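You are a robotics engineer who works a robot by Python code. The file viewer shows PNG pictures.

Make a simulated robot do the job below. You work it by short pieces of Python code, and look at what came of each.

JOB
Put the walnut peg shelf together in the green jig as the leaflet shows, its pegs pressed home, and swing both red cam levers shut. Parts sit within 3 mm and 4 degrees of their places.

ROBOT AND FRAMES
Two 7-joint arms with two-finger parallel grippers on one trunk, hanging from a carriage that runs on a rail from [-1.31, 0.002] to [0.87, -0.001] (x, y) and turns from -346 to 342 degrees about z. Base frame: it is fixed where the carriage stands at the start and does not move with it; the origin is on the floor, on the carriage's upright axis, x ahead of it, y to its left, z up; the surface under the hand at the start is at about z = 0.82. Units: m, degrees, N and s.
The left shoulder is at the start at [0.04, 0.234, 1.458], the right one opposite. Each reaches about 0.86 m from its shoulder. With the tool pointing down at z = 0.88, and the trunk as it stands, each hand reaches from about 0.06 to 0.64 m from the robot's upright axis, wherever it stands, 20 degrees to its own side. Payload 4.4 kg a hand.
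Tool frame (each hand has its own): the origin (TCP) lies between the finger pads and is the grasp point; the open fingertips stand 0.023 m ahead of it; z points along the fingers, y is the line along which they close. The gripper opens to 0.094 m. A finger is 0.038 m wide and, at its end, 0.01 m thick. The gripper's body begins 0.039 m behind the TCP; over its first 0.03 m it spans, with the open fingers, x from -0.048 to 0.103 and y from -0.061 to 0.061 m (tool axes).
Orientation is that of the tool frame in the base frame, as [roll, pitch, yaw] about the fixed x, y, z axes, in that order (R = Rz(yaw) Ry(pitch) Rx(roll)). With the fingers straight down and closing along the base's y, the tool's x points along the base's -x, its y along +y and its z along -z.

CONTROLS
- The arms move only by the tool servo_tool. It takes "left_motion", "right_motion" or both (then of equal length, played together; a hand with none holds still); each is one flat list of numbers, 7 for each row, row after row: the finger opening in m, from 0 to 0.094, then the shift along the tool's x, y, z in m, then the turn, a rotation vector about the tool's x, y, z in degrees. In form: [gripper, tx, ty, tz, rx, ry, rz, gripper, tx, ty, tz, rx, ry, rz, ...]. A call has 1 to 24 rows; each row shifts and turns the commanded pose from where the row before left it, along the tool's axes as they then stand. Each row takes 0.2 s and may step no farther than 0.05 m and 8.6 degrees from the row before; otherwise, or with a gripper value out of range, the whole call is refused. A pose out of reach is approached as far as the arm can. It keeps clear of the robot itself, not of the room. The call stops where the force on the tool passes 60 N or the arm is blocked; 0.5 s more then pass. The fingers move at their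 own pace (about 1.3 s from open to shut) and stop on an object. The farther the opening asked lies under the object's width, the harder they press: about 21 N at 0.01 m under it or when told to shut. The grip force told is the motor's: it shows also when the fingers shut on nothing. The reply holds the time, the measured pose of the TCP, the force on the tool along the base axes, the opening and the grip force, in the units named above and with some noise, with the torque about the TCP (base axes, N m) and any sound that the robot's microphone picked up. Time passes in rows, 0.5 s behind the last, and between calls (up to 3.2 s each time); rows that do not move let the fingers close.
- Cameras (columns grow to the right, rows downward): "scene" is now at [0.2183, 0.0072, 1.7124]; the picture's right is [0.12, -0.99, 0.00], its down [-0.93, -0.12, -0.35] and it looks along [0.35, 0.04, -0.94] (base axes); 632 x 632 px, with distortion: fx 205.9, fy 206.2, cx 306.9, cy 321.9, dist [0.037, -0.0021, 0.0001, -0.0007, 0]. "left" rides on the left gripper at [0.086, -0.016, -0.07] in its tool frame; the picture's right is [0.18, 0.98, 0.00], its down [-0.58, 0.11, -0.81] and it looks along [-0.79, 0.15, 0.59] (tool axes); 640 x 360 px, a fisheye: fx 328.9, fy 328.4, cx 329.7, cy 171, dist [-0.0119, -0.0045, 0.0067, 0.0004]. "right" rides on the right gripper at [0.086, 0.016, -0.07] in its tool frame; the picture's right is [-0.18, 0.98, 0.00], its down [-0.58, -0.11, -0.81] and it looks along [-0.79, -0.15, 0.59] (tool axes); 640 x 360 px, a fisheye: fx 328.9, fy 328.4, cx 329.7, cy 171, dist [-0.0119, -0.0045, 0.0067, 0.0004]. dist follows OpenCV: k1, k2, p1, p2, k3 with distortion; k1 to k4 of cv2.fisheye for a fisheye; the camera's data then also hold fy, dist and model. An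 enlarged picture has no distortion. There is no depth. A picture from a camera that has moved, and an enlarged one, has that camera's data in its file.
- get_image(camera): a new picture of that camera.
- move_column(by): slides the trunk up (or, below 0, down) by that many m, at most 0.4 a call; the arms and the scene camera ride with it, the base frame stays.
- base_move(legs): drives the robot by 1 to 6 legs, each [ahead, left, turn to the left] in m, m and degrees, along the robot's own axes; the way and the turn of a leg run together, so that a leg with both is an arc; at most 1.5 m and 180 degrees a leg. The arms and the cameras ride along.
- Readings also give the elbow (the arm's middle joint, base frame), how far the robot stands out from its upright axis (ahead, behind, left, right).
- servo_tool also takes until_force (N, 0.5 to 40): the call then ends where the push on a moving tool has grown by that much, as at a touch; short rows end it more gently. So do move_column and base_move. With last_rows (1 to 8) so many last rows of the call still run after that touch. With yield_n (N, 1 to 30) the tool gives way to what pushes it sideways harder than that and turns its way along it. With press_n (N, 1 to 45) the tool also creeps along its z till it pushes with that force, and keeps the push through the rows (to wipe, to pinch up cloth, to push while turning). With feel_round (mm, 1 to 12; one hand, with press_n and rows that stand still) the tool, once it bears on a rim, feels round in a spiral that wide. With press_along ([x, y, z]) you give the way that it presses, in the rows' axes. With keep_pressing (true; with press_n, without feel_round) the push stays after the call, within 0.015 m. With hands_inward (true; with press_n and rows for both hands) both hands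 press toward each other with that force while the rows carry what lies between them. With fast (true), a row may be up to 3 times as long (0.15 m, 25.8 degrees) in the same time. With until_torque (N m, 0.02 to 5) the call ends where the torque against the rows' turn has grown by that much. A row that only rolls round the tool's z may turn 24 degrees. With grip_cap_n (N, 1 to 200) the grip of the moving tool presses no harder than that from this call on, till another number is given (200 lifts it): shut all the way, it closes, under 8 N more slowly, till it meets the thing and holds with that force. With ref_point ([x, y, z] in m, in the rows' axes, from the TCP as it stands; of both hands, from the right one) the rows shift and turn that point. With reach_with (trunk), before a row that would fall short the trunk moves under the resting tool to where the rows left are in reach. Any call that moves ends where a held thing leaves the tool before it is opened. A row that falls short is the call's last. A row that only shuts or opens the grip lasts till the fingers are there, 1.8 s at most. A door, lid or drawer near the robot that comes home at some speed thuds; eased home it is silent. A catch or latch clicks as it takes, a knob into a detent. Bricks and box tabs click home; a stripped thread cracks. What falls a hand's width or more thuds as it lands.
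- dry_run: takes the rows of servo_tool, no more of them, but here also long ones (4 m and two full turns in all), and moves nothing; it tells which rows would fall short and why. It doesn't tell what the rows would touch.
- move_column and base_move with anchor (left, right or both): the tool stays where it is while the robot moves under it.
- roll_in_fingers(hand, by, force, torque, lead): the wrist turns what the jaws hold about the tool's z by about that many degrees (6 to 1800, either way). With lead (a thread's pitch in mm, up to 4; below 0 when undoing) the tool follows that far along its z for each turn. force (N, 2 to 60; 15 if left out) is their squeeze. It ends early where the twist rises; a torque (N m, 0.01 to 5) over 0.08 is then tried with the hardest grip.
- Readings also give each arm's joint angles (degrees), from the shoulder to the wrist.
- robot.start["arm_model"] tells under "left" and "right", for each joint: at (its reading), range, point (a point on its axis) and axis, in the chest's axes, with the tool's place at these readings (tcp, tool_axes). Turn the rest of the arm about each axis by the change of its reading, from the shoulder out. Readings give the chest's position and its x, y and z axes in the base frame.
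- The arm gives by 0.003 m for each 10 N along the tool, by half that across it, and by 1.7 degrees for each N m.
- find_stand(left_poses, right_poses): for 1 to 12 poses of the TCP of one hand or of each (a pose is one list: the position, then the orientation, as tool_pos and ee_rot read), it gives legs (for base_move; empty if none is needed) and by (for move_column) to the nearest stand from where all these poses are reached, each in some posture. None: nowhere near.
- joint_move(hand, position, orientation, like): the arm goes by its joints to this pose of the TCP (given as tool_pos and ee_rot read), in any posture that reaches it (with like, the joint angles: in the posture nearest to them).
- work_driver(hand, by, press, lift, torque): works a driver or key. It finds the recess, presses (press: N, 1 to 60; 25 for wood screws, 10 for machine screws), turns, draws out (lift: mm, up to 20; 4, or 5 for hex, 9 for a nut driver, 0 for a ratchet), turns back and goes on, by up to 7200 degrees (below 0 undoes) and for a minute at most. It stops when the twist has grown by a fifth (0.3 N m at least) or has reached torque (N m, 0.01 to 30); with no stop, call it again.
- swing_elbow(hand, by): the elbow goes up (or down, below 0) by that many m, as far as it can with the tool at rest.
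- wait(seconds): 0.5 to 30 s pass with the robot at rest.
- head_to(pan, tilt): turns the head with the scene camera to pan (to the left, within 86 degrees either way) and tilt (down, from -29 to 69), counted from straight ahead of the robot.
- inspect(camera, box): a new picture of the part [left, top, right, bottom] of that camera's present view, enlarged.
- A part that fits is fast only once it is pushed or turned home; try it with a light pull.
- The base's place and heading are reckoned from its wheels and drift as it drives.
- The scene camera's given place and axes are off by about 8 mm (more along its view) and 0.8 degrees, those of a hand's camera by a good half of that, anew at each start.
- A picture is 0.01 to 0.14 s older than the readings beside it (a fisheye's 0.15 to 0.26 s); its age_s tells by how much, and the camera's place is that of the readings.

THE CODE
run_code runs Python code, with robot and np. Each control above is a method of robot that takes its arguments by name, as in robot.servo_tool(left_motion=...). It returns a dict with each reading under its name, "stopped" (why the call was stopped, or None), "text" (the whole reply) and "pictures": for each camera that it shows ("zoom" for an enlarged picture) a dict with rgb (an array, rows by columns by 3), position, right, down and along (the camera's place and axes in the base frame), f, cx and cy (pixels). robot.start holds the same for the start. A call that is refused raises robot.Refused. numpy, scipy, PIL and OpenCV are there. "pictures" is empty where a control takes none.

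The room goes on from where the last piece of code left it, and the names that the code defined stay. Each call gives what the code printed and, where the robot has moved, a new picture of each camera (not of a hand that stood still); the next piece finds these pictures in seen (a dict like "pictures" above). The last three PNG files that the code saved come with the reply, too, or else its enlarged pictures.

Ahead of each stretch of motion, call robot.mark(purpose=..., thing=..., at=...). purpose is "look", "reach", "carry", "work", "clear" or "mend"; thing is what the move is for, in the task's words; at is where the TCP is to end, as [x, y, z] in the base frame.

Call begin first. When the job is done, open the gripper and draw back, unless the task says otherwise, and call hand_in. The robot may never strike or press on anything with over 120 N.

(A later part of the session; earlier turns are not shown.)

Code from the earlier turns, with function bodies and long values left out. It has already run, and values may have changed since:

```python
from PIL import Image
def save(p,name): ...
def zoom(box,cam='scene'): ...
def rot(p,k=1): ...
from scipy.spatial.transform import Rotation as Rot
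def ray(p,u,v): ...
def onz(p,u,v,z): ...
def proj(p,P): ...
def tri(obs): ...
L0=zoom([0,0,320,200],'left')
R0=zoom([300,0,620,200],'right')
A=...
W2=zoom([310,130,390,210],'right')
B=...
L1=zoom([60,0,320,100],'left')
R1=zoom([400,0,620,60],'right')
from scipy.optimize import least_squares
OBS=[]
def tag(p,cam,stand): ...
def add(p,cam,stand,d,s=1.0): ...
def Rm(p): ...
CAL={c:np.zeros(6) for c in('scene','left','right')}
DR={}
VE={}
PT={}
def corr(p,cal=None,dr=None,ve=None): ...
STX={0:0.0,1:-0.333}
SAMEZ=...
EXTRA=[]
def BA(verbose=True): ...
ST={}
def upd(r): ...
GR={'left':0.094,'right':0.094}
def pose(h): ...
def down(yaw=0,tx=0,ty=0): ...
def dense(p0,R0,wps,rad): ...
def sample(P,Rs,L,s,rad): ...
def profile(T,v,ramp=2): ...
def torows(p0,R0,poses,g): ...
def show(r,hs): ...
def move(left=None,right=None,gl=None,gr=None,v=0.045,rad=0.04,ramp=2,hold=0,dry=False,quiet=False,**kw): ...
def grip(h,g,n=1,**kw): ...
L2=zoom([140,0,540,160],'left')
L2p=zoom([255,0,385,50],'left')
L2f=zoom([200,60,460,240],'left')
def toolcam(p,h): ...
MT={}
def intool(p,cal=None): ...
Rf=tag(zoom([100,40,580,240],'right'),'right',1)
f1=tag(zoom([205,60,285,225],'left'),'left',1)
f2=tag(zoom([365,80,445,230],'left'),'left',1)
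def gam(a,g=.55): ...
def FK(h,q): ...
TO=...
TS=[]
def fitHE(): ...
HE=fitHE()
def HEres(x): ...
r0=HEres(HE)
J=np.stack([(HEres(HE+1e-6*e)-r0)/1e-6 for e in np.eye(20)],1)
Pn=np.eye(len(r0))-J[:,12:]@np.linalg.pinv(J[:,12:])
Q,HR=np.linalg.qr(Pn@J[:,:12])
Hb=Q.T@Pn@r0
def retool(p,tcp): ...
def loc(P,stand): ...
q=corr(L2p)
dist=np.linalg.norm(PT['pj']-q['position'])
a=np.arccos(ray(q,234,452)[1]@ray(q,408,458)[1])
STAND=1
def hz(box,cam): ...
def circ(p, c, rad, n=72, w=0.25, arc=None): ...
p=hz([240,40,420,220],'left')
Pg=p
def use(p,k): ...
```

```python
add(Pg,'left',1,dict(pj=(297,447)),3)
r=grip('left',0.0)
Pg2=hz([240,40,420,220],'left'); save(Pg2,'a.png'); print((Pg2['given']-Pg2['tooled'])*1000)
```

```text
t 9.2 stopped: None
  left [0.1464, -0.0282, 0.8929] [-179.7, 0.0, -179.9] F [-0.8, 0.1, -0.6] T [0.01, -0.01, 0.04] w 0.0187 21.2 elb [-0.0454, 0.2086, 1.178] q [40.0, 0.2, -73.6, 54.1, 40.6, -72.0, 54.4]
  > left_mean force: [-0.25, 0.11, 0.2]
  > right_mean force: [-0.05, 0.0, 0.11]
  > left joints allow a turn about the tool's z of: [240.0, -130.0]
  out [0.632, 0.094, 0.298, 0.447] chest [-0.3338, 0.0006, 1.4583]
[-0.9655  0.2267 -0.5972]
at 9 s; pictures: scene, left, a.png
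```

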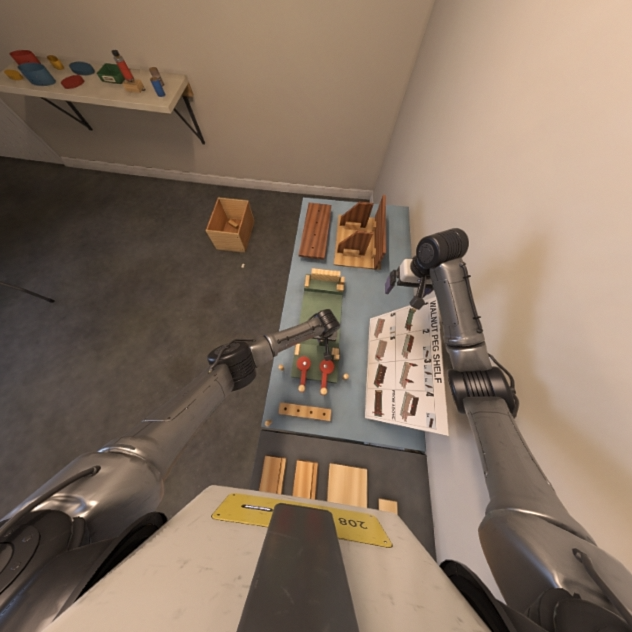

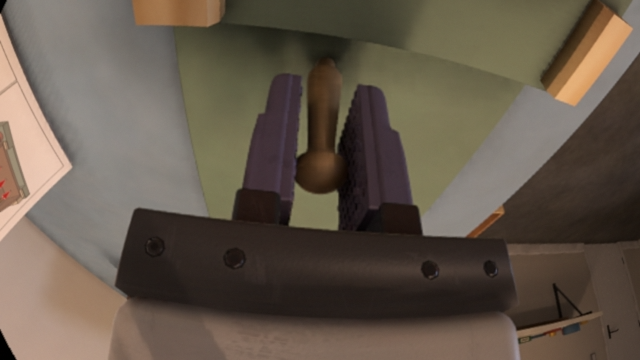

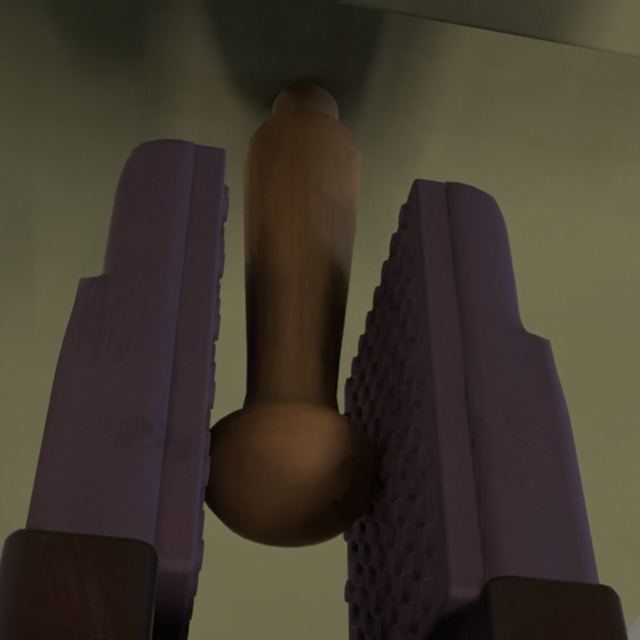

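```python
OBS[:]=[o for o in OBS if o[0] is not L2p and o[0] is not Pg]
add(Pg2,'left',1,dict(pj=(299,475)),4)
w=[([0.1464,-0.028,1.015],down()),([-0.1455,0.0389,1.015],down()),([-0.1455,0.0389,0.93],down())]
if 'every row' in move(left=w,dry=True):
    robot.mark(purpose='carry',thing='peg from the jig to the peg block',at=[-0.1455,0.039,0.895])
    r=move(left=w,hold=2,rad=0.05)
    K1=hz([240,0,420,150],'left'); save(K1,'a.png'); K1w=hz([60,0,600,200],'left'); save(K1w,'b.png'); print((K1['given']-K1['tooled'])*1000)
```

```text
14 rows; every row is in reach
t 12.5 stopped: None
  left [-0.1446, 0.0395, 0.9291] [180.0, 0.0, 180.0] F [-0.4, -0.3, 0.8] T [0.04, 0.05, 0.0] w 0.0187 21.2 elb [-0.1731, 0.3652, 1.1258] q [20.0, 24.6, -87.4, 112.7, 21.0, -89.1, 87.0]
  > left_mean force: [0.33, -0.04, -0.75]
  > right_mean force: [0.44, 0.47, 0.23]
  > left joints allow a turn about the tool's z of: [310.0, -150.0]
  out [0.632, 0.094, 0.423, 0.447] chest [-0.3337, 0.0006, 1.4586]
[ 0.5804 -1.632  -0.5379]
at 13 s; pictures: scene, left, a.png, b.png
```

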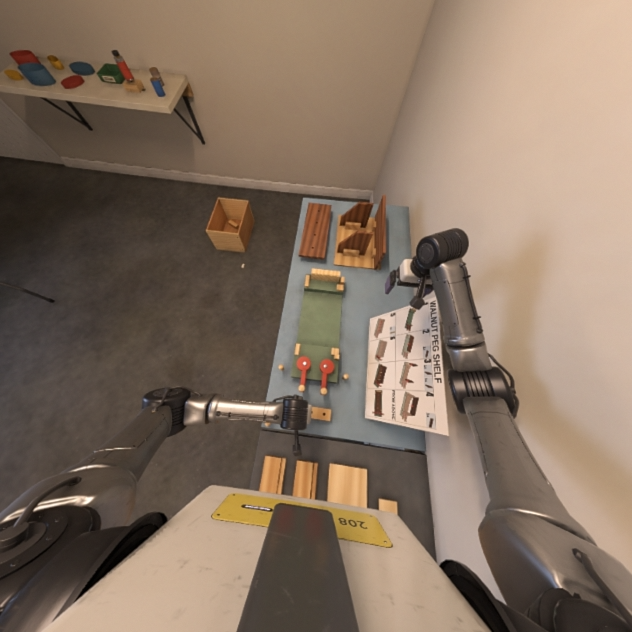

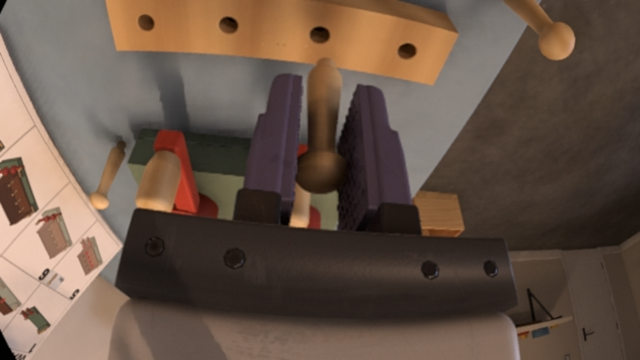

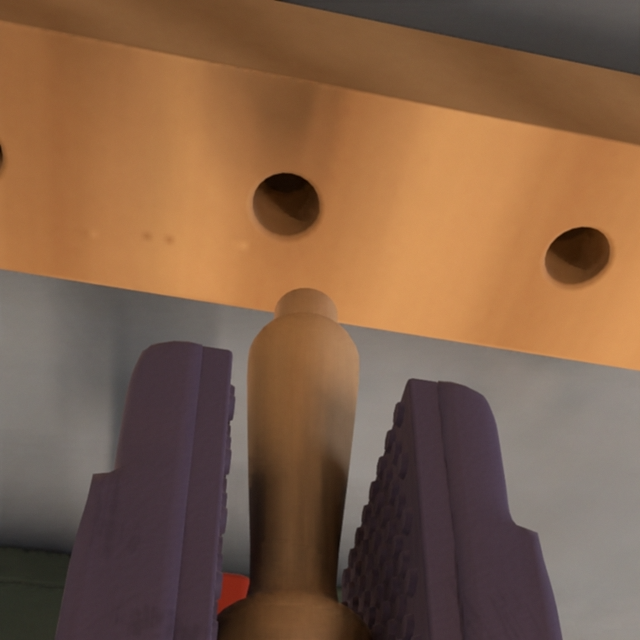

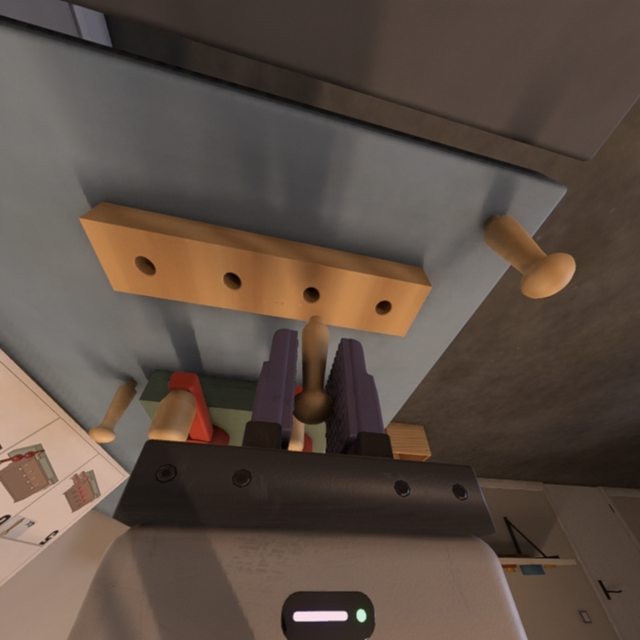

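```python
import inspect as _i
VS={}
def BA(verbose=True):
    names=sorted({o[1] for o in OBS}); keys=sorted({o[0]['key'] for o in OBS}); stands=sorted({o[0]['stand'] for o in OBS}); cams=list(CAL)
    for n in names:
        if n not in PT:
            ob=[(corr(o[0]),o[2],o[3]) for o in OBS if o[1]==n]
            PT[n]=tri(ob)[0] if len({o[0]['key'] for o in ob})>1 else onz(*ob[0],0.86)
    rep={o[0]['key']:o[0] for o in OBS}
    loc=[]
    for p,n,u,v,s in OBS:
        q=dict(p);q.update(right=np.eye(3)[0],down=np.eye(3)[1],along=np.eye(3)[2]); d=ray(q,u,v)[1]
        d2=ray(q,u+1,v)[1]; d3=ray(q,u,v+1)[1]; J=np.linalg.pinv(np.stack([d2-d,d3-d],1)); loc.append((d,J/s))
    D=np.array([l[0] for l in loc]);JJ=np.array([l[1] for l in loc]); ki=np.array([keys.index(o[0]['key']) for o in OBS]); ni=np.array([names.index(o[1]) for o in OBS])
    x0=np.concatenate([CAL[c] for c in cams]+[DR.get(s,np.zeros(3)) for s in stands]+[VE.get(k,np.zeros(6)) for k in keys]+[PT[n] for n in names])
    a=18;b=a+3*len(stands);c=b+6*len(keys)
    sv=np.array([[VS.get(k,.0005 if k[0]=='scene' else .001)]*3+[np.radians(.04 if k[0]=='scene' else .1)]*3 for k in keys])
    R0s=np.array([Rm(rep[k]) for k in keys]);P0=np.array([rep[k]['position'] for k in keys]);ci=[cams.index(rep[k]['cam']) for k in keys];si=[stands.index(rep[k]['stand']) for k in keys]
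    C0=np.array([[STX[rep[k]['stand']],0,0] for k in keys])
    def un(x): return x[:a].reshape(3,6),x[a:b].reshape(-1,3),x[b:c].reshape(-1,6),x[c:].reshape(-1,3)
    gi=[[names.index(n) for n in g if n in names] for g in SAMEZ]
    def f(x):
        cal,dr,ve,P=un(x); e=cal[ci]+ve; d=dr[si]
        Z=Rot.from_rotvec(d*[0,0,1]).as_matrix()
        pos=np.einsum('nij,nj->ni',Z,P0+np.einsum('nij,nj->ni',R0s,e[:,:3])-C0)+C0+d*[1,1,0]; Rs=Z@R0s@Rot.from_rotvec(e[:,3:]).as_matrix()
        v=np.einsum('nji,nj->ni',Rs[ki],P[ni]-pos[ki]);v/=np.linalg.norm(v,axis=1)[:,None]
        e=np.einsum('nij,nj->ni',JJ,v-D); m=np.linalg.norm(e,axis=1)[:,None]; e=e/(1+(m/2.5)**2)**.25
        res=[e.ravel(),cal[0,:3]/[.006,.006,.01],cal[0,3:]/np.radians(.7),cal[1:,:3].ravel()/.004,cal[1:,3:].ravel()/np.radians(.4),(ve/sv).ravel(),dr[0]/1e-5,(np.diff(dr,axis=0)/[.005,.0015,.002]).ravel(),(x[c:]-x0[c:])/1.0]
        for g in gi:
            if g: res.append((P[g,2]-P[g,2].mean())/.0002)
        Pd=dict(zip(names,P))
        for fn in EXTRA: res.append(np.atleast_1d(fn(Pd,dict(zip(stands,dr)),dict(zip(cams,cal)))))
        return np.concatenate(res)
    s=least_squares(f,x0,x_scale=1e-3,method='lm')
    cal,dr,ve,P=un(s.x); sd=np.sqrt(np.diag(np.linalg.pinv(s.jac.T@s.jac))); _c,_d,_v,_P=un(sd)
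    CAL.update(zip(cams,cal));DR.update(zip(stands,dr));VE.update(zip(keys,ve));PT.update(zip(names,P))
    e=np.linalg.norm(s.fun[:2*len(OBS)].reshape(-1,2),axis=1)
    print('cost',round(2*s.cost,1),'rms',np.sqrt((e**2).mean()).round(2),'worst',[(OBS[i][0]['cam'],OBS[i][0]['stand'],OBS[i][1],float(e[i].round(1))) for i in np.argsort(-e)[:5]])
    for i,cn in enumerate(cams): print(cn,(cal[i,:3]*1000).round(1),np.degrees(cal[i,3:]).round(2))
    print({k:(v*1000).round(1).tolist() for k,v in DR.items()})
    for i,n in enumerate(names):
        if verbose is True or (verbose and n in verbose): print(n,P[i],(_P[i]*1000).round(1))
VS[L1['key']]=VS[R1['key']]=0.002
add(K1,'left',1,dict(k2=(286,204),k1=(577.5,255.5)),1.5)
add(K1w,'left',1,dict(k3=(232,281),k4=(145.5,265.5),p4=(548,275.5),pr=(102,435.5)))
BA(['pj','k1','k2','k3','k4','p4','pr','jfl','h1'])
print('VE',VE[K1['key']]*1000)
zt=ST['left_tool_pos'][2]-PT['k2'][2]
for dz in(-0.002,0,0.002):
    hs=[onz(intool(p),u,v,zt+dz) for p,u,v in((K1,577.5,255.5),(K1,286,204),(K1w,232,281),(K1w,145.5,265.5))]; print(hs[1],np.linalg.norm(hs[0]-hs[3])/3)
print('hole dia',np.linalg.norm(onz(intool(K1),253,202,zt)-onz(intool(K1),319,206,zt)))
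for x in(-0.002,0,0.002):
    o,d=ray(intool(Pg2),293,474); H=o+d*(x-o[0])/d[0]; o2,d2=ray(intool(K1),308,288); T=o2+d2*(x+0.0047-o2[0])/d2[0]
    print(H,T)
```

```text
cost 63.7 rms 0.7 worst [('scene', 1, 'snl', 2.0), ('left', 1, 'bnr', 1.7), ('scene', 0, 'pj', 1.6), ('left', 1, 'sfl', 1.5), ('right', 1, 'sfr', 1.4)]
scene [-1.1 -2.1  1.7] [0.65 0.12 0.1 ]
left [ 3.1 -1.5 -4.1] [-0.38 -0.03  0.06]
right [-0.6  1.7  4.1] [-0.26  0.11 -0.18]
{0: [0.0, 0.0, 0.0], 1: [-0.7, 0.4, -0.5]}
h1 [0.6215 0.0683 0.8632] [1.5 1.1 1.7]
jfl [0.4646 0.0844 0.8578] [1.3 1.  1.6]
k1 [-0.1455  0.0882  0.8431] [1.8 1.4 1.6]
k2 [-0.1457  0.0382  0.8431] [1.8 1.3 1.6]
k3 [-0.1457 -0.0119  0.8431] [1.8 1.4 1.6]
k4 [-0.1459 -0.0619  0.8431] [1.8 1.4 1.6]
p4 [-0.1978  0.1404  0.8838] [1.9 1.6 1.4]
pj [ 0.1459 -0.0268  0.8971] [1.3 1.  1.5]
pr [-0.001  -0.1316  0.8839] [1.5 1.2 1.4]
VE [ 0.2931 -0.1968  0.1332  0.5537  0.0583  0.9333]
[ 0.0013 -0.0024  0.084 ] 0.04944552882601069
[ 0.0002 -0.0022  0.086 ] 0.050082925577550425
[-0.001  -0.0021  0.088 ] 0.05072032232909018
hole dia 0.010714194939885582
[-0.002   0.0007 -0.0034] [0.0027 0.0011 0.0605]
[ 0.      0.0004 -0.0048] [0.0047 0.0007 0.0575]
[ 0.002   0.0001 -0.0063] [0.0067 0.0004 0.0545]
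at 13 s; pictures: none, as the robot has not moved
```

```python
r=move(left=[([-0.1457,0.0364,0.9055],down())],hold=2,v=0.03)
K2=hz([280,20,370,100],'left'); save(K2,'a.png')
zt=ST['left_tool_pos'][2]-PT['k2'][2]
print(proj(intool(K2),[[-0.0008,0.0009,zt],[-0.0008+.0054,0.0009,zt],[-0.0008,0.0009-.0054,zt],[-0.0008,0.0009+.0054,zt],[-0.0008+.0047,0.0009,0.0587]]))
```

```text
t 13.6 stopped: None
  left [-0.1451, 0.0366, 0.9051] [180.0, 0.1, 180.0] F [-0.2, -0.2, -0.5] T [-0.01, 0.01, 0.02] w 0.0187 21.0 elb [-0.1783, 0.3556, 1.1214] q [19.0, 23.7, -87.7, 108.3, 19.8, -85.7, 86.1]
  > left_mean force: [0.15, 0.35, -0.22]
  > right_mean force: [-0.11, -0.13, 0.02]
  > left joints allow a turn about the tool's z of: [310.0, -150.0]
  out [0.632, 0.094, 0.417, 0.447] chest [-0.3338, 0.0006, 1.4586]
[[320.6511 350.5514]
 [333.9668 284.3217]
 [245.8448 338.4827]
 [394.6771 362.4942]
 [331.9415 321.1781]]
at 14 s; pictures: scene, left, a.png
```

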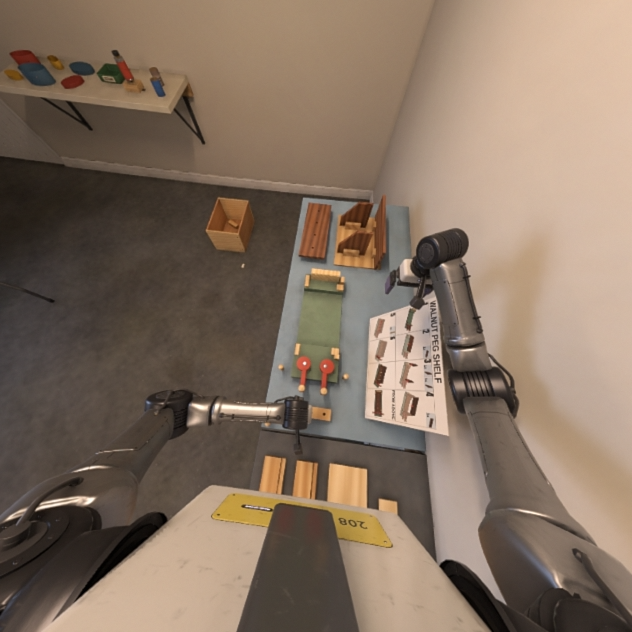

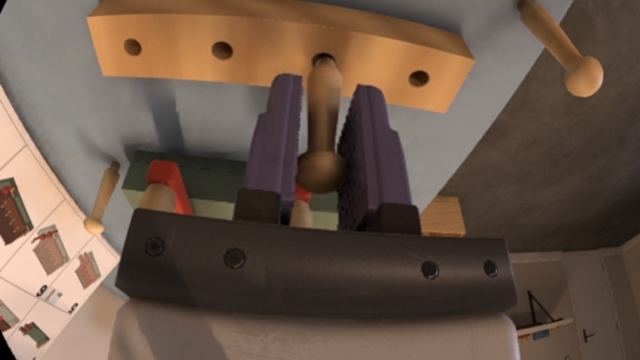

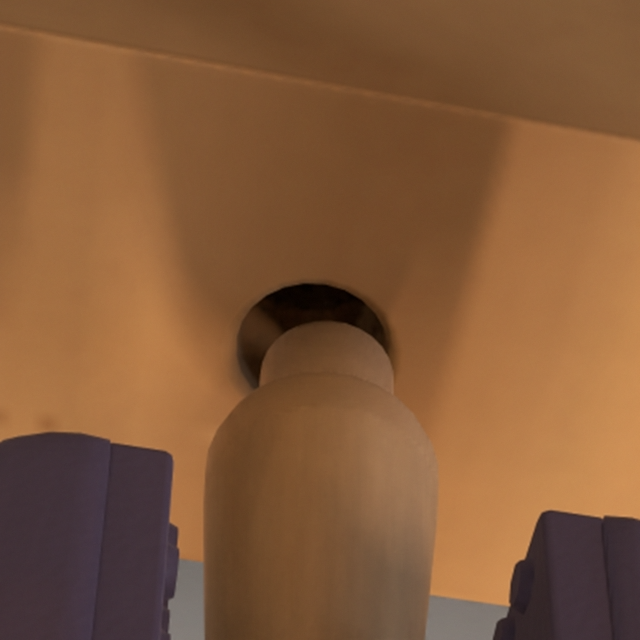

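```python
def rel(h,rows,**kw):
    r=upd(robot.servo_tool(**{h+'_motion':sum([[GR[h]]+list(x)+[0]*(6-len(x)) for x in rows],[])},**kw)); show(r,[h]); return r
r=rel('left',[[0,-0.0005,0.002]]+[[0,0,0.003]]*4,until_force=4)
K3=hz([280,20,370,100],'left'); save(K3,'a.png')
```

```text
t 15.4 stopped: stopped in row 5 (left hand): the force on the tool changed by as much as was asked; the commanded pose now lies on the row's line, as far along as the tool got
  left [-0.1458, 0.0356, 0.8949] [180.0, 0.0, 180.0] F [0.0, 0.0, 1.0] T [-0.01, -0.01, 0.0] w 0.0187 21.0 elb [-0.1822, 0.3537, 1.1195] q [18.4, 23.2, -87.8, 106.1, 19.4, -84.1, 85.6]
  > left joints allow a turn about the tool's z of: [310.0, -150.0]
  > stopped in row 5 (left hand): the force on the tool changed by as much as was asked; the commanded pose now lies on the row's line, as far along as the tool got
  out [0.632, 0.094, 0.413, 0.447] chest [-0.3338, 0.0006, 1.4585]
at 15 s; pictures: scene, left, a.png
```

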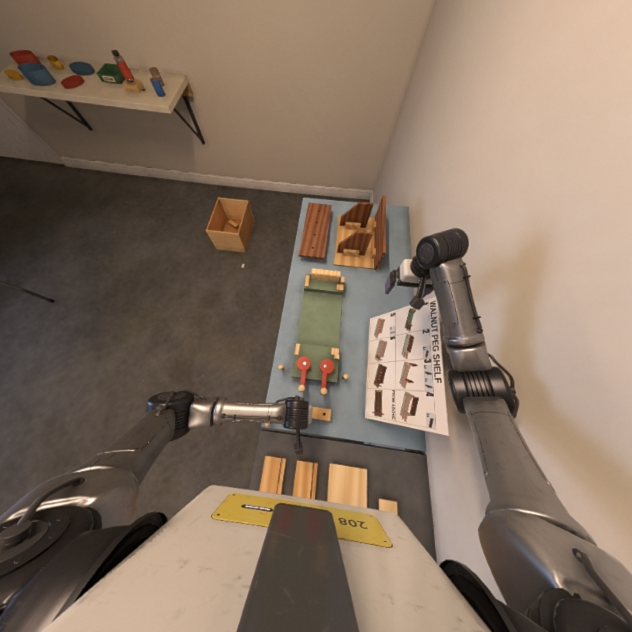

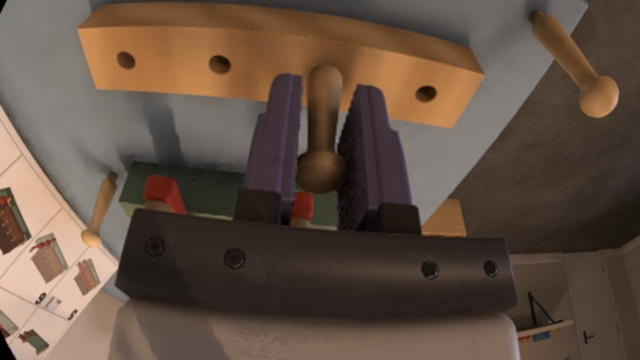

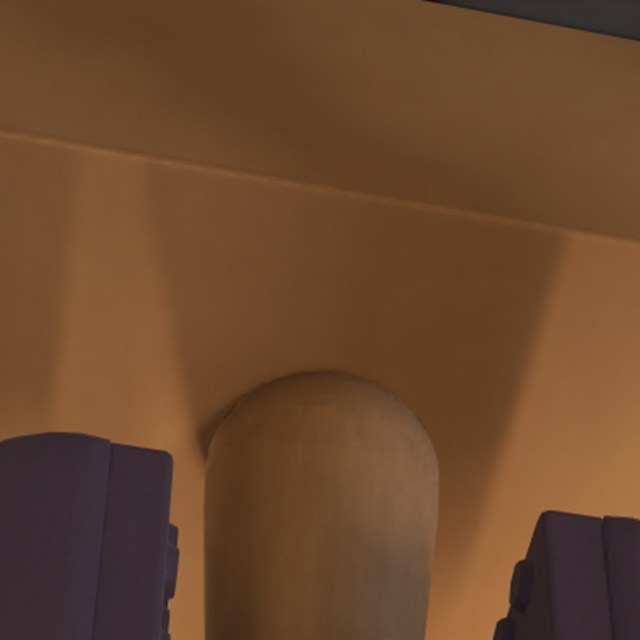

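```python
C1={'fl':hz([300,264,328,292],'scene'),'fr':hz([324,268,352,296],'scene'),'nl':hz([290,340,318,368],'scene'),'nr':hz([316,344,346,374],'scene'),'bn':hz([297,240,329,272],'scene'),'sd':hz([334,224,376,266],'scene')}
def grid(ps,n,name):
    a=[p['rgb'] if isinstance(p,dict) else p for p in ps]
    h=max(x.shape[0] for x in a); a=[np.pad(x,((0,h-x.shape[0]),(0,h-x.shape[1]),(0,0))) for x in a]
    Image.fromarray(np.vstack([np.hstack(a[i:i+n]) for i in range(0,len(a),n)])).save(name)
grid([C1['fl'],C1['fr']],2,'a.png');grid([C1['nl'],C1['nr']],2,'b.png');grid([C1['bn'],C1['sd']],2,'c.png')
def onp(p,u,v,ax,val):
    o,d=ray(p,u,v); return o+d*(val-o[ax])/d[ax]
print(onp(intool(f1),190,200,0,0.018),onp(intool(f1),222,192,0,0.017),onp(intool(f2),467,257,0,0.018))
```

```text
[ 0.018  -0.0387  0.0018] [ 0.017  -0.0367  0.0043] [0.018  0.0391 0.0017]
at 15 s; pictures: a.png, b.png, c.png
```

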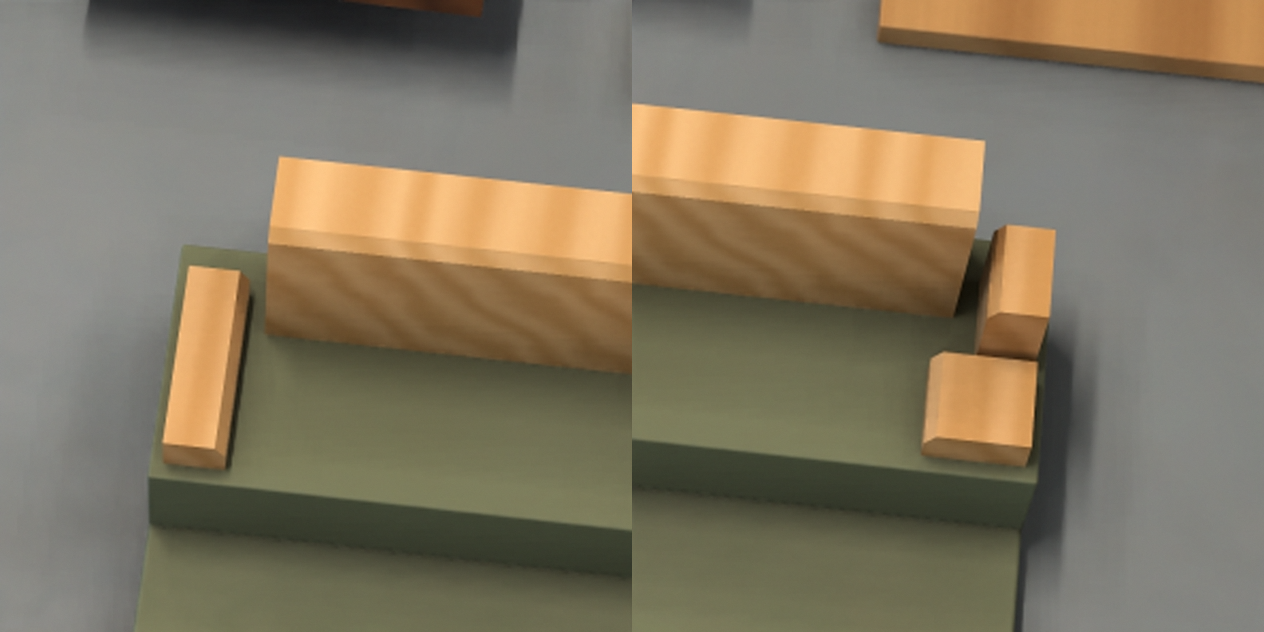

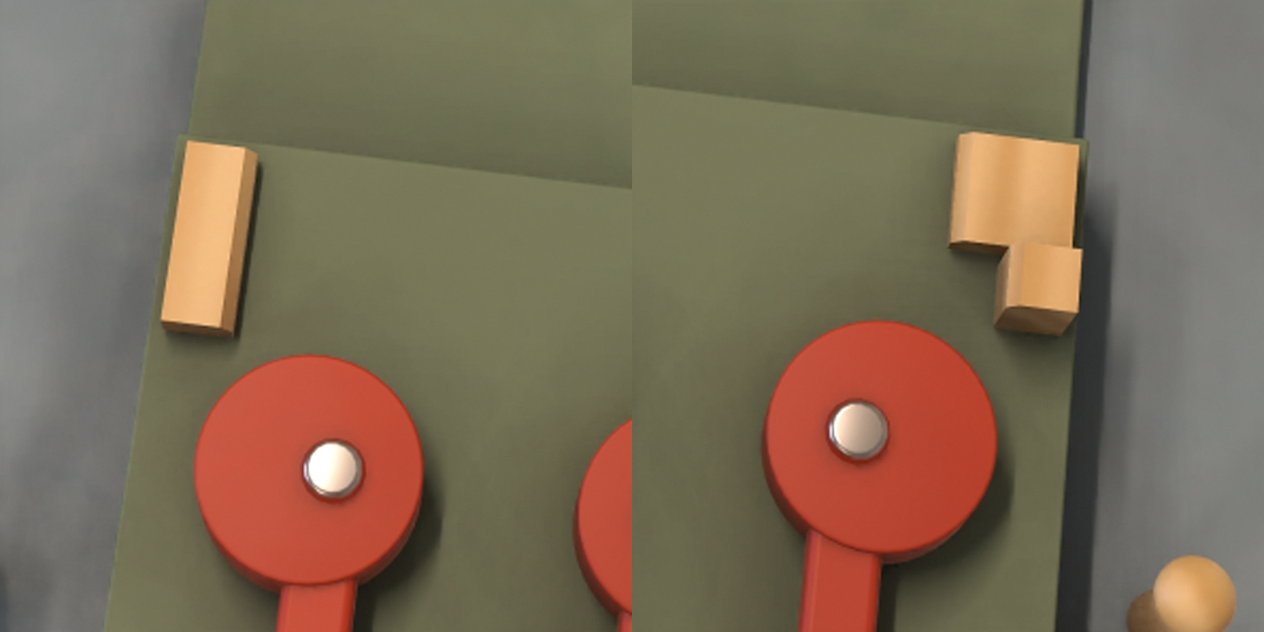

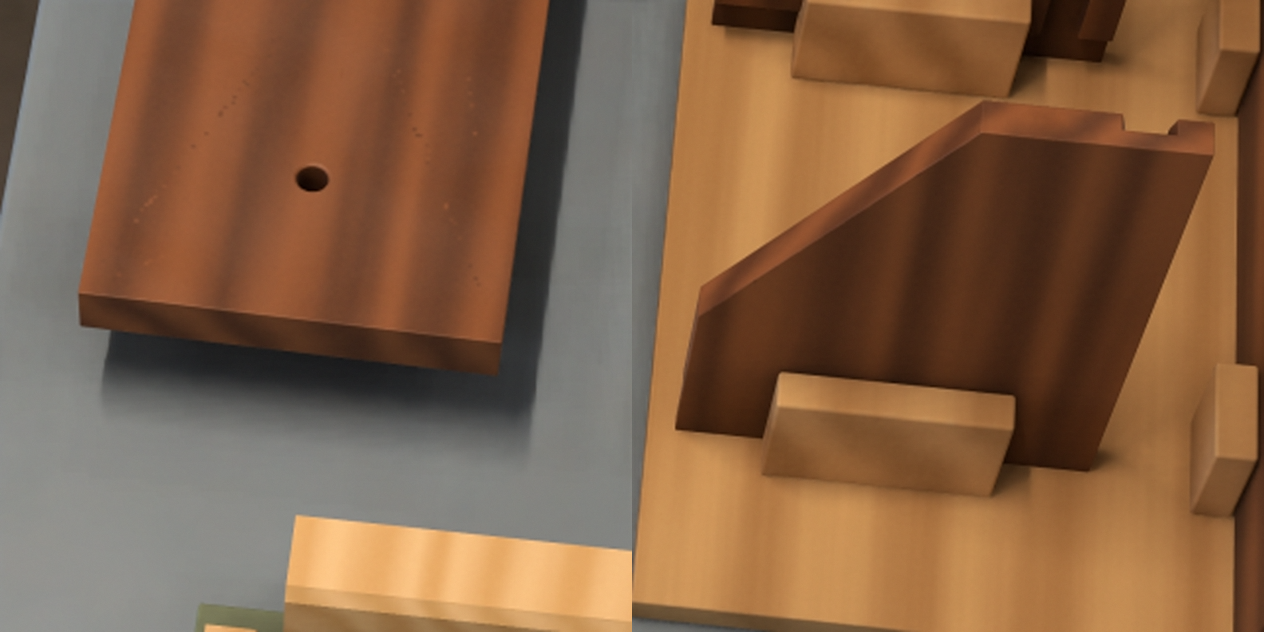

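```python
zj=PT['jfl'][2]; c={k:corr(v) for k,v in C1.items()}
def P_(n,X): print(n,X); return X
a=P_('stop foot L',onz(c['fl'],266,333,zj)); b=P_('stop foot R',onz(c['fr'],323,317,zj))
P_('stop chamfer low',onp(c['fl'],270,243,0,a[0])); P_('stop top',onz(c['fl'],272,228,PT['stl'][2]))
a=P_('rail far L foot',onz(c['fl'],226,469,zj)); P_(' top',onp(c['fl'],216,449,0,a[0]));P_(' ch',onp(c['fl'],226,458,0,a[0]))
a=P_('block far R foot',onz(c['fr'],290,457,zj)); P_(' top',onp(c['fr'],305,438,0,a[0]))
a=P_('tall far R foot',onz(c['fr'],345,355,zj)); P_(' top',onp(c['fr'],365,313,0,a[0]))
a=P_('rail near L foot',onz(c['nl'],233,337,zj)); P_(' top',onp(c['nl'],221,326,0,a[0]))
a=P_('block near R foot',onz(c['nr'],317,248,zj))
a=P_('tall near R foot',onz(c['nr'],361,328,zj)); P_(' top',onp(c['nr'],382,305,0,a[0]))
P_('recess',onp(c['fl'],151,525,0,PT['sfl'][0]))
for k,cc,rr in(('nl',(309,470),114),('nr',(250,438),115)):
    e=circ(C1[k],cc,rr,w=.08); X=np.array([onz(c[k],u,v,PT['cl'][2]-.004)[:2] for u,v in e]); s=least_squares(lambda x:np.linalg.norm(X-x[:2],axis=1)-x[2],np.r_[X.mean(0),.03],loss='cauchy',f_scale=.0003); print('cam',s.x)
print(PT['cl'],PT['cr'])
a=P_('board nl',onz(c['bn'],79,294,PT['h1'][2])); P_(' bottom',onp(c['bn'],80,325,0,a[0]))
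a=P_('board nr',onz(c['bn'],502,343,PT['h1'][2])); P_(' bottom',onp(c['bn'],498,375,0,a[0]))
for n in('bnl','bnr','bfl','bfr','h1','h2','h3','h4','rnl','tnl','tnr','tfl','tfr'): print(n,PT[n])
ar=corr(A['rack']); br=corr(B['rack'])
print('near side top R',tri([(ar,363,380),(c['sd'],581,155)]),'top knee',tri([(ar,237,366),(c['sd'],351,134)]),'low',tri([(ar,91,421),(c['sd'],67,317)]),'foot L',tri([(ar,83,457),(c['sd'],44,429)]),'foot R',tri([(ar,299,481),(c['sd'],457,470)]),'inner knee',tri([(ar,239,347),(c['sd'],351,101)]))
print('far side top R',tri([(ar,366,103),(br,492,116)]),'knee',tri([(ar,252,92),(br,401,108)]))
```

```text
stop foot L [0.4382 0.0563 0.8578]
stop foot R [ 0.4377 -0.0764  0.8578]
stop chamfer low [0.4382 0.0561 0.9035]
stop top [0.4396 0.0558 0.9088]
rail far L foot [0.3912 0.0626 0.8578]
 top [0.3912 0.0655 0.8683]
 ch [0.3912 0.0626 0.8639]
block far R foot [ 0.3899 -0.0701  0.8578]
 top [ 0.3899 -0.0729  0.8691]
tall far R foot [ 0.4256 -0.0836  0.8578]
 top [ 0.4256 -0.0859  0.8808]
rail near L foot [0.0633 0.0637 0.8578]
 top [0.0633 0.0664 0.8694]
block near R foot [ 0.0816 -0.0694  0.8578]
tall near R foot [ 0.0626 -0.082   0.8578]
 top [ 0.0626 -0.0834  0.888 ]
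recess [0.3854 0.084  0.831 ]
cam [0.0292 0.0398 0.0279]
cam [ 0.0289 -0.0547  0.0279]
[0.0286 0.0336 0.8835] [ 0.0286 -0.0488  0.8835]
board nl [0.5688 0.1345 0.8632]
 bottom [0.5688 0.1347 0.8487]
board nr [0.5665 0.0037 0.8632]
 bottom [0.5665 0.0038 0.848 ]
bnl [0.5689 0.1344 0.8632]
bnr [0.5668 0.004  0.8632]
bfl [0.9294 0.1276 0.8632]
bfr [ 0.9265 -0.0032  0.8632]
h1 [0.6215 0.0683 0.8632]
h2 [0.7056 0.0668 0.8632]
h3 [0.7895 0.0651 0.8632]
h4 [0.8739 0.0636 0.8632]
rnl [ 0.559  -0.0486  0.8298]
tnl [ 0.5485 -0.252   0.9601]
tnr [ 0.5487 -0.2643  0.9601]
tfl [ 0.9064 -0.2528  0.9601]
tfr [ 0.9063 -0.2651  0.9601]
near side top R (array([ 0.6335, -0.2026,  0.9738]), [0.2, 0.2]) top knee (array([ 0.6349, -0.1323,  0.972 ]), [1.1, 1.1]) low (array([ 0.6339, -0.0585,  0.8837]), [0.6, 0.6]) foot L (array([ 0.6349, -0.0591,  0.8272]), [0.1, 0.1]) foot R (array([ 0.6347, -0.203 ,  0.8273]), [0.2, 0.2]) inner knee (array([ 0.6463, -0.1321,  0.9737]), [0.5, 0.5])
far side top R (array([ 0.8254, -0.2022,  0.975 ]), [0.2, 0.2]) knee (array([ 0.8248, -0.1319,  0.9754]), [0.3, 0.3])
at 15 s; pictures: none, as the robot has not moved
```

```python
Rb=down(-1.1)
wl=[([-0.1458,0.0356,1.0],down()),([0.0,0.10,1.0],Rb),([0.136,0.153,1.0],Rb)]
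wr=[([0.24,-0.19,1.12],down()),([0.21,-0.10,1.05],Rb),([0.136,-0.0215,1.0],Rb)]
if 'every row' in move(left=wl,right=wr,dry=True):
    robot.mark(purpose='clear',thing='peg in the peg block',at=[-0.146,0.036,1.0])
    grip('left',0.034)
    robot.mark(purpose='reach',thing='walnut back board',at=[0.747,0.141,0.87])
    r=move(left=wl,right=wr,gl=(0.034,0.0,0.09),gr=0.0)
    if not r['stopped']:
        r=upd(robot.base_move(legs=[[0.611,0,0]])); show(r,['left','right']); r=upd(robot.wait(seconds=0.5)); show(r,['left','right'])
        STAND=2; STX[2]=r['chest position'][0]
```

```text
12 rows; every row is in reach
t 16.1 stopped: None
  left [-0.1458, 0.0357, 0.8948] [180.0, 0.0, 180.0] F [0.2, 0.7, -1.0] T [-0.01, 0.02, -0.01] w 0.0343 0.0 elb [-0.1822, 0.3537, 1.1195] q [18.4, 23.2, -87.8, 106.1, 19.4, -84.1, 85.6]
  > left_mean force: [0.11, -0.15, -0.09]
  > right_mean force: [0.0, -0.01, -0.3]
  > left joints allow a turn about the tool's z of: [310.0, -150.0]
  out [0.632, 0.094, 0.413, 0.447] chest [-0.3338, 0.0006, 1.4586]
t 19.0 stopped: None
  left [0.1364, 0.1516, 0.9998] [179.9, 0.0, 179.0] F [0.2, 0.2, 0.2] T [0.02, -0.03, 0.01] w 0.0 16.8 elb [-0.0681, 0.4053, 1.21] q [40.9, 31.0, -68.5, 92.8, 48.9, -84.9, 54.5]
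  right [0.1364, -0.0221, 1.0] [180.0, -0.1, 179.1] F [0.3, 0.5, 1.1] T [-0.04, 0.0, -0.02] w 0.0 16.2 elb [-0.083, -0.2653, 1.1474] q [31.1, 8.2, -52.1, 83.7, 29.1, -97.4, 51.0]
  > left joints allow a turn about the tool's z of: [240.0, -170.0]
  > right joints allow a turn about the tool's z of: [120.0, -250.0]
  out [0.525, 0.094, 0.482, 0.341] chest [-0.3344, 0.0003, 1.4578]
t 22.8 stopped: None
  left [0.7553, 0.15, 1.0002] [179.9, 0.1, 178.9] F [0.3, -0.6, -0.2] T [-0.01, 0.01, 0.01] w 0.0 16.3 elb [0.5535, 0.4015, 1.2118] q [40.9, 31.0, -68.6, 92.8, 48.9, -84.8, 54.5]
  right [0.7566, -0.0233, 0.999] [180.0, -0.1, 179.1] F [0.0, 0.6, 0.2] T [0.0, -0.02, -0.01] w 0.0 16.2 elb [0.5355, -0.2634, 1.147] q [31.1, 8.2, -52.1, 83.7, 29.1, -97.4, 51.0]
  out [0.525, 0.094, 0.482, 0.341] chest [0.2851, -0.0009, 1.458]
t 23.4 stopped: None
  left [0.7556, 0.1502, 1.0002] [179.9, 0.1, 178.9] F [0.3, 0.3, -0.5] T [0.05, 0.0, 0.03] w 0.0 16.1 elb [0.5528, 0.404, 1.2104] q [40.9, 31.0, -68.6, 92.8, 48.9, -84.8, 54.5]
  right [0.7568, -0.0231, 0.999] [180.0, -0.1, 179.1] F [0.5, 0.8, 0.3] T [-0.02, 0.0, 0.0] w 0.0 16.2 elb [0.5331, -0.2625, 1.1492] q [31.1, 8.2, -52.1, 83.7, 29.1, -97.4, 51.0]
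  > left_mean force: [-0.05, -0.2, 0.18]
  > right_mean force: [-0.13, 0.17, 0.5]
  out [0.525, 0.094, 0.482, 0.341] chest [0.2853, -0.0008, 1.458]
at 23 s; pictures: scene, right, left
```

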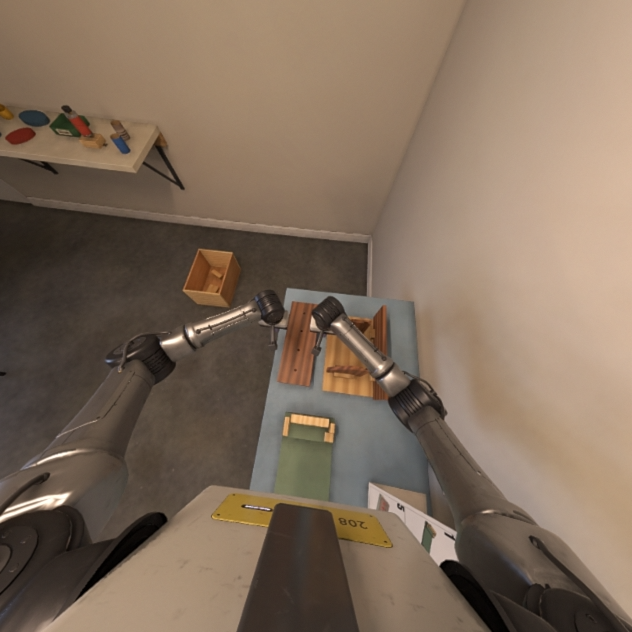

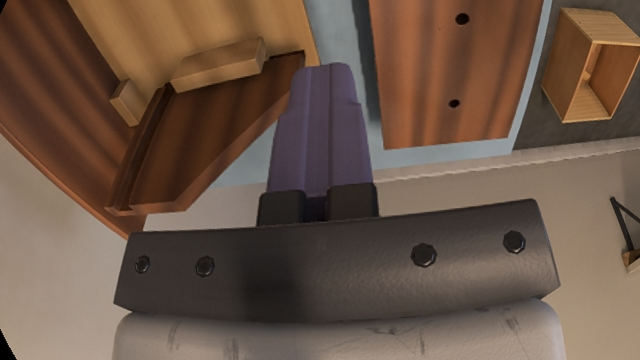

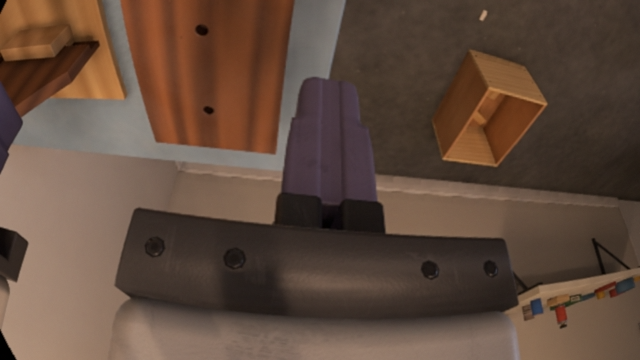

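```python
D2={'b':hz([255,295,351,391],'scene'),'j':hz([275,395,341,461],'scene'),'r':hz([318,335,392,409],'scene'),'l':hz([110,10,300,170],'left'),'rr':hz([360,0,540,160],'right'),'sd':hz([90,30,320,225],'right')}
grid([D2['b'],D2['j']],2,'a.png');grid([D2['l'],D2['rr']],2,'b.png');grid([D2['r']['rgb'],gam(D2['sd']['rgb'],.7)],2,'c.png')
for k,ns in(('b',['h1','h2','h3','h4','bnl','bnr','bfl']),('j',['jfl','sfl','sfr','stl','str_']),('l',['h3','h4','bfl','bfr']),('rr',['h3','h4','bfl','bfr']),('r',['rnl','tnl','tnr'])):
    print(k,{n:proj(corr(D2[k]),PT[n])[0].round(0).tolist() for n in ns})
for k in('l','rr'): print((D2[k]['given']-D2[k]['tooled'])*1000)
```

```text
b {'h1': [266.0, 494.0], 'h2': [287.0, 362.0], 'h3': [306.0, 238.0], 'h4': [325.0, 122.0], 'bnl': [145.0, 569.0], 'bnr': [359.0, 600.0], 'bfl': [244.0, 39.0]}
j {'jfl': [100.0, 168.0], 'sfl': [67.0, 393.0], 'sfr': [560.0, 460.0], 'stl': [160.0, 188.0], 'str_': [517.0, 235.0]}
l {'h3': [362.0, 194.0], 'h4': [403.0, 426.0], 'bfl': [582.0, 543.0], 'bfr': [245.0, 504.0]}
rr {'h3': [317.0, 173.0], 'h4': [266.0, 441.0], 'bfl': [434.0, 531.0], 'bfr': [63.0, 572.0]}
r {'rnl': [36.0, 475.0], 'tnl': [564.0, 549.0], 'tnr': [595.0, 553.0]}
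[ 0.4841 -0.3467 -1.5405]
[0.6082 0.7863 0.5815]
at 23 s; pictures: a.png, b.png, c.png
```

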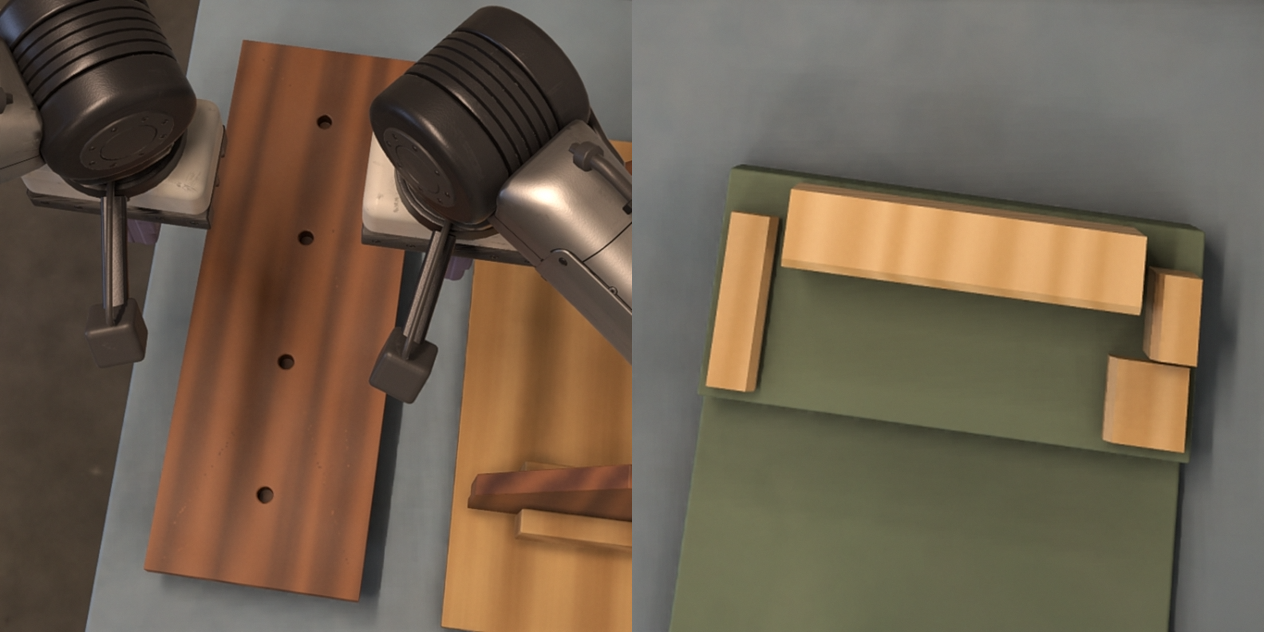

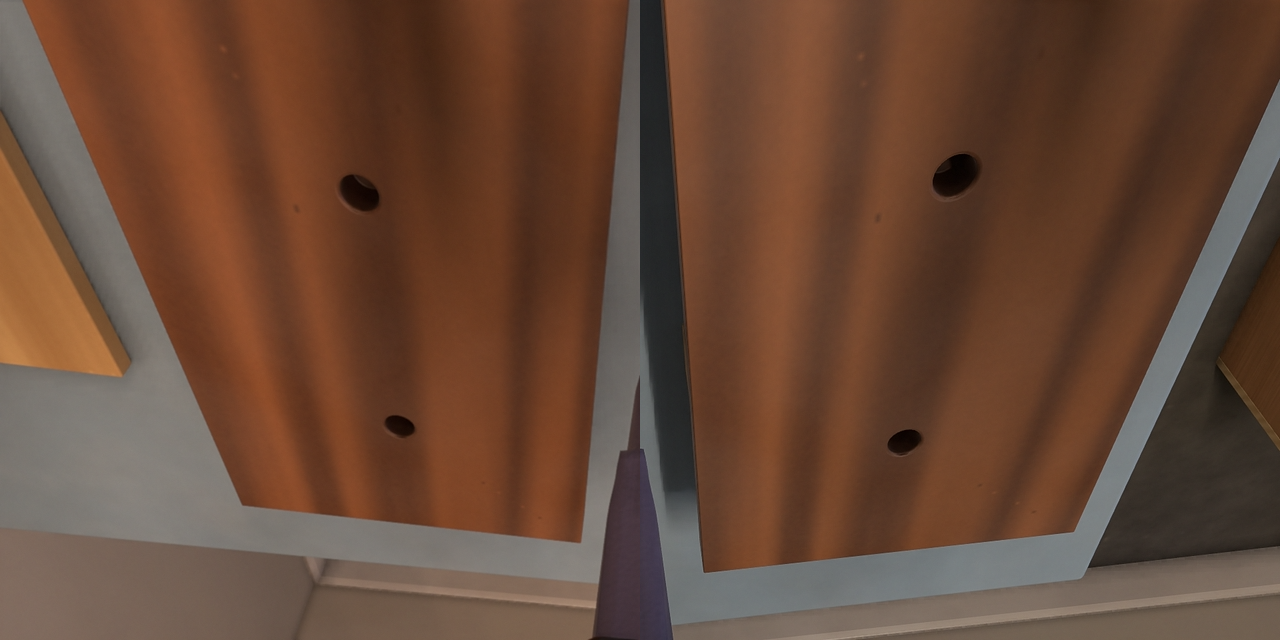

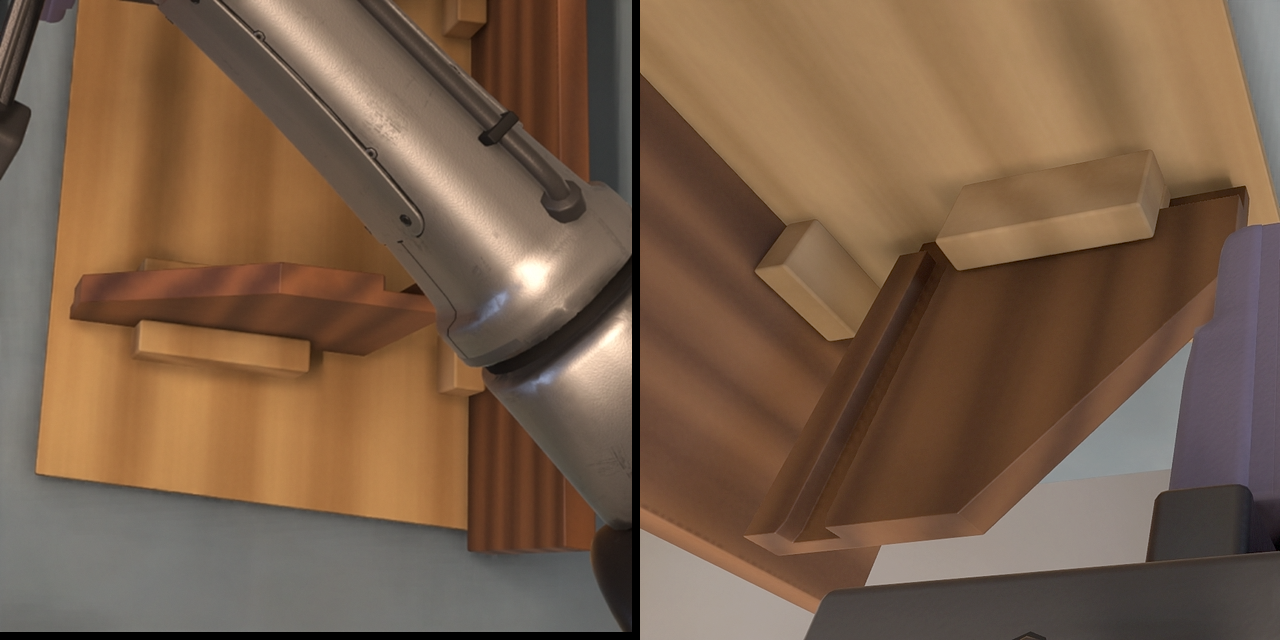

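```python
add(D2['b'],'scene',2,dict(h1=(265,494.5),h2=(285.5,362),h3=(305.5,238),h4=(324,122),bnl=(145,569),bnr=(358,600),bfl=(243,40)))
add(D2['j'],'scene',2,dict(jfl=(99,168),sfl=(66,393),sfr=(558,462),stl=(159,189),str_=(516,237)))
add(D2['l'],'left',2,dict(h3=(358.5,193),h4=(399.5,426),bfl=(582,543),bfr=(241,505),rfl=(122,377)))
add(D2['rr'],'right',2,dict(h3=(316,175),h4=(264.5,442),bfl=(434,531),bfr=(63,573),tab=(443,579)))
add(D2['r'],'scene',2,dict(rnl=(35,473),nk=(279,293),nki=(282,262),nfl=(70,318)))
add(C1['sd'],'scene',1,dict(nk=(351,134),nki=(351,101),nfl=(44,429),ntr=(581,155)),2)
add(A['rack'],'scene',0,dict(nk=(237,366),nki=(239,347),nfl=(83,457),ntr=(363,380),fko=(252,92),ftro=(366,103)),1.5)
add(B['rack'],'scene',1,dict(fko=(401,108),ftro=(492,116)),1.5)
add(D2['sd'],'right',2,dict(fko=(348,533),ftro=(138,556)),1.5)
SAMEZ.append(['nk','nki','ntr','fko','ftro'])
BA(['h1','h2','h3','h4','bnl','bnr','bfl','bfr','jfl','nk','nki','ntr','nfl','fko','ftro','tab','rnl','tnl'])
sd=corr(D2['sd']); zt=PT['fko'][2]
k=P_('knee inner',onz(sd,317,513,zt))
for n,uv in dict(g1=(186,527),g1b=(199,535),g2b=(153,541),g2=(136,533),endi=(104,536)).items(): P_(n,onz(sd,*uv,zt))
P_('rabbet low',onp(sd,600,195,0,k[0])); P_('rabbet low R',onp(sd,259,257,0,k[0])); P_('groove low',onp(sd,283,252,0,k[0]));P_('groove low2',onp(sd,308,262,0,k[0])); P_('foot',onz(sd,606,186,PT['rnl'][2]))
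BC=loc(np.mean([PT[n] for n in('bnl','bnr','bfl','bfr')],0),2); print(BC)
```

```text
cost 80.8 rms 0.68 worst [('scene', 1, 'snl', 2.0), ('left', 1, 'bnr', 1.7), ('left', 1, 'sfl', 1.5), ('scene', 0, 'pj', 1.5), ('scene', 0, 'sfl', 1.4)]
scene [-0.7 -1.9  2.1] [0.66 0.09 0.06]
left [ 3.  -1.5 -4. ] [-0.38  0.01  0.06]
right [-0.6  1.7  4.1] [-0.25  0.15 -0.16]
{0: [0.0, 0.0, 0.0], 1: [-0.3, 0.2, -0.3], 2: [0.1, 0.1, 0.2]}
bfl [0.9289 0.1283 0.8635] [1.9 1.2 1.3]
bfr [ 0.9263 -0.003   0.8635] [2.  1.2 1.3]
bnl [0.569  0.1343 0.8635] [1.3 0.9 1.3]
bnr [0.5669 0.0043 0.8634] [1.2 0.9 1.3]
fko [ 0.8269 -0.1311  0.9737] [1.9 1.2 1.3]
ftro [ 0.8267 -0.2025  0.9738] [1.8 1.3 1.3]
h1 [0.6215 0.0685 0.8635] [1.3 0.9 1.3]
h2 [0.7055 0.0671 0.8635] [1.4 1.  1.3]
h3 [0.7895 0.0654 0.8635] [1.5 1.  1.3]
h4 [0.8736 0.0638 0.8635] [1.8 1.1 1.3]
jfl [0.4648 0.0844 0.8581] [1.1 0.8 1.3]
nfl [ 0.6341 -0.0584  0.8285] [1.4 1.  2.1]
nk [ 0.6337 -0.1319  0.9737] [1.4 1.  1.3]
nki [ 0.6465 -0.1323  0.9737] [1.4 1.  1.3]
ntr [ 0.6338 -0.2022  0.9737] [1.5 1.1 1.3]
rnl [ 0.5598 -0.0484  0.8292] [1.3 0.9 1.6]
tab [1.0183 0.17   0.8203] [3.1 1.6 2.3]
tnl [ 0.5488 -0.2518  0.96  ] [1.6 1.1 1.8]
knee inner [ 0.8143 -0.1325  0.9737]
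g1 [ 0.8141 -0.1746  0.9737]
g1b [ 0.8191 -0.1744  0.9737]
g2b [ 0.8196 -0.1908  0.9737]
g2 [ 0.8144 -0.1917  0.9737]
endi [ 0.8141 -0.2025  0.9737]
rabbet low [ 0.8143 -0.0579  0.8446]
rabbet low R [ 0.8143 -0.2023  0.8451]
groove low [ 0.8143 -0.1914  0.8446]
groove low2 [ 0.8143 -0.1766  0.8545]
foot [ 0.8206 -0.058   0.8292]
[0.7477 0.0657 0.8635]
at 23 s; pictures: none, as the robot has not moved
```

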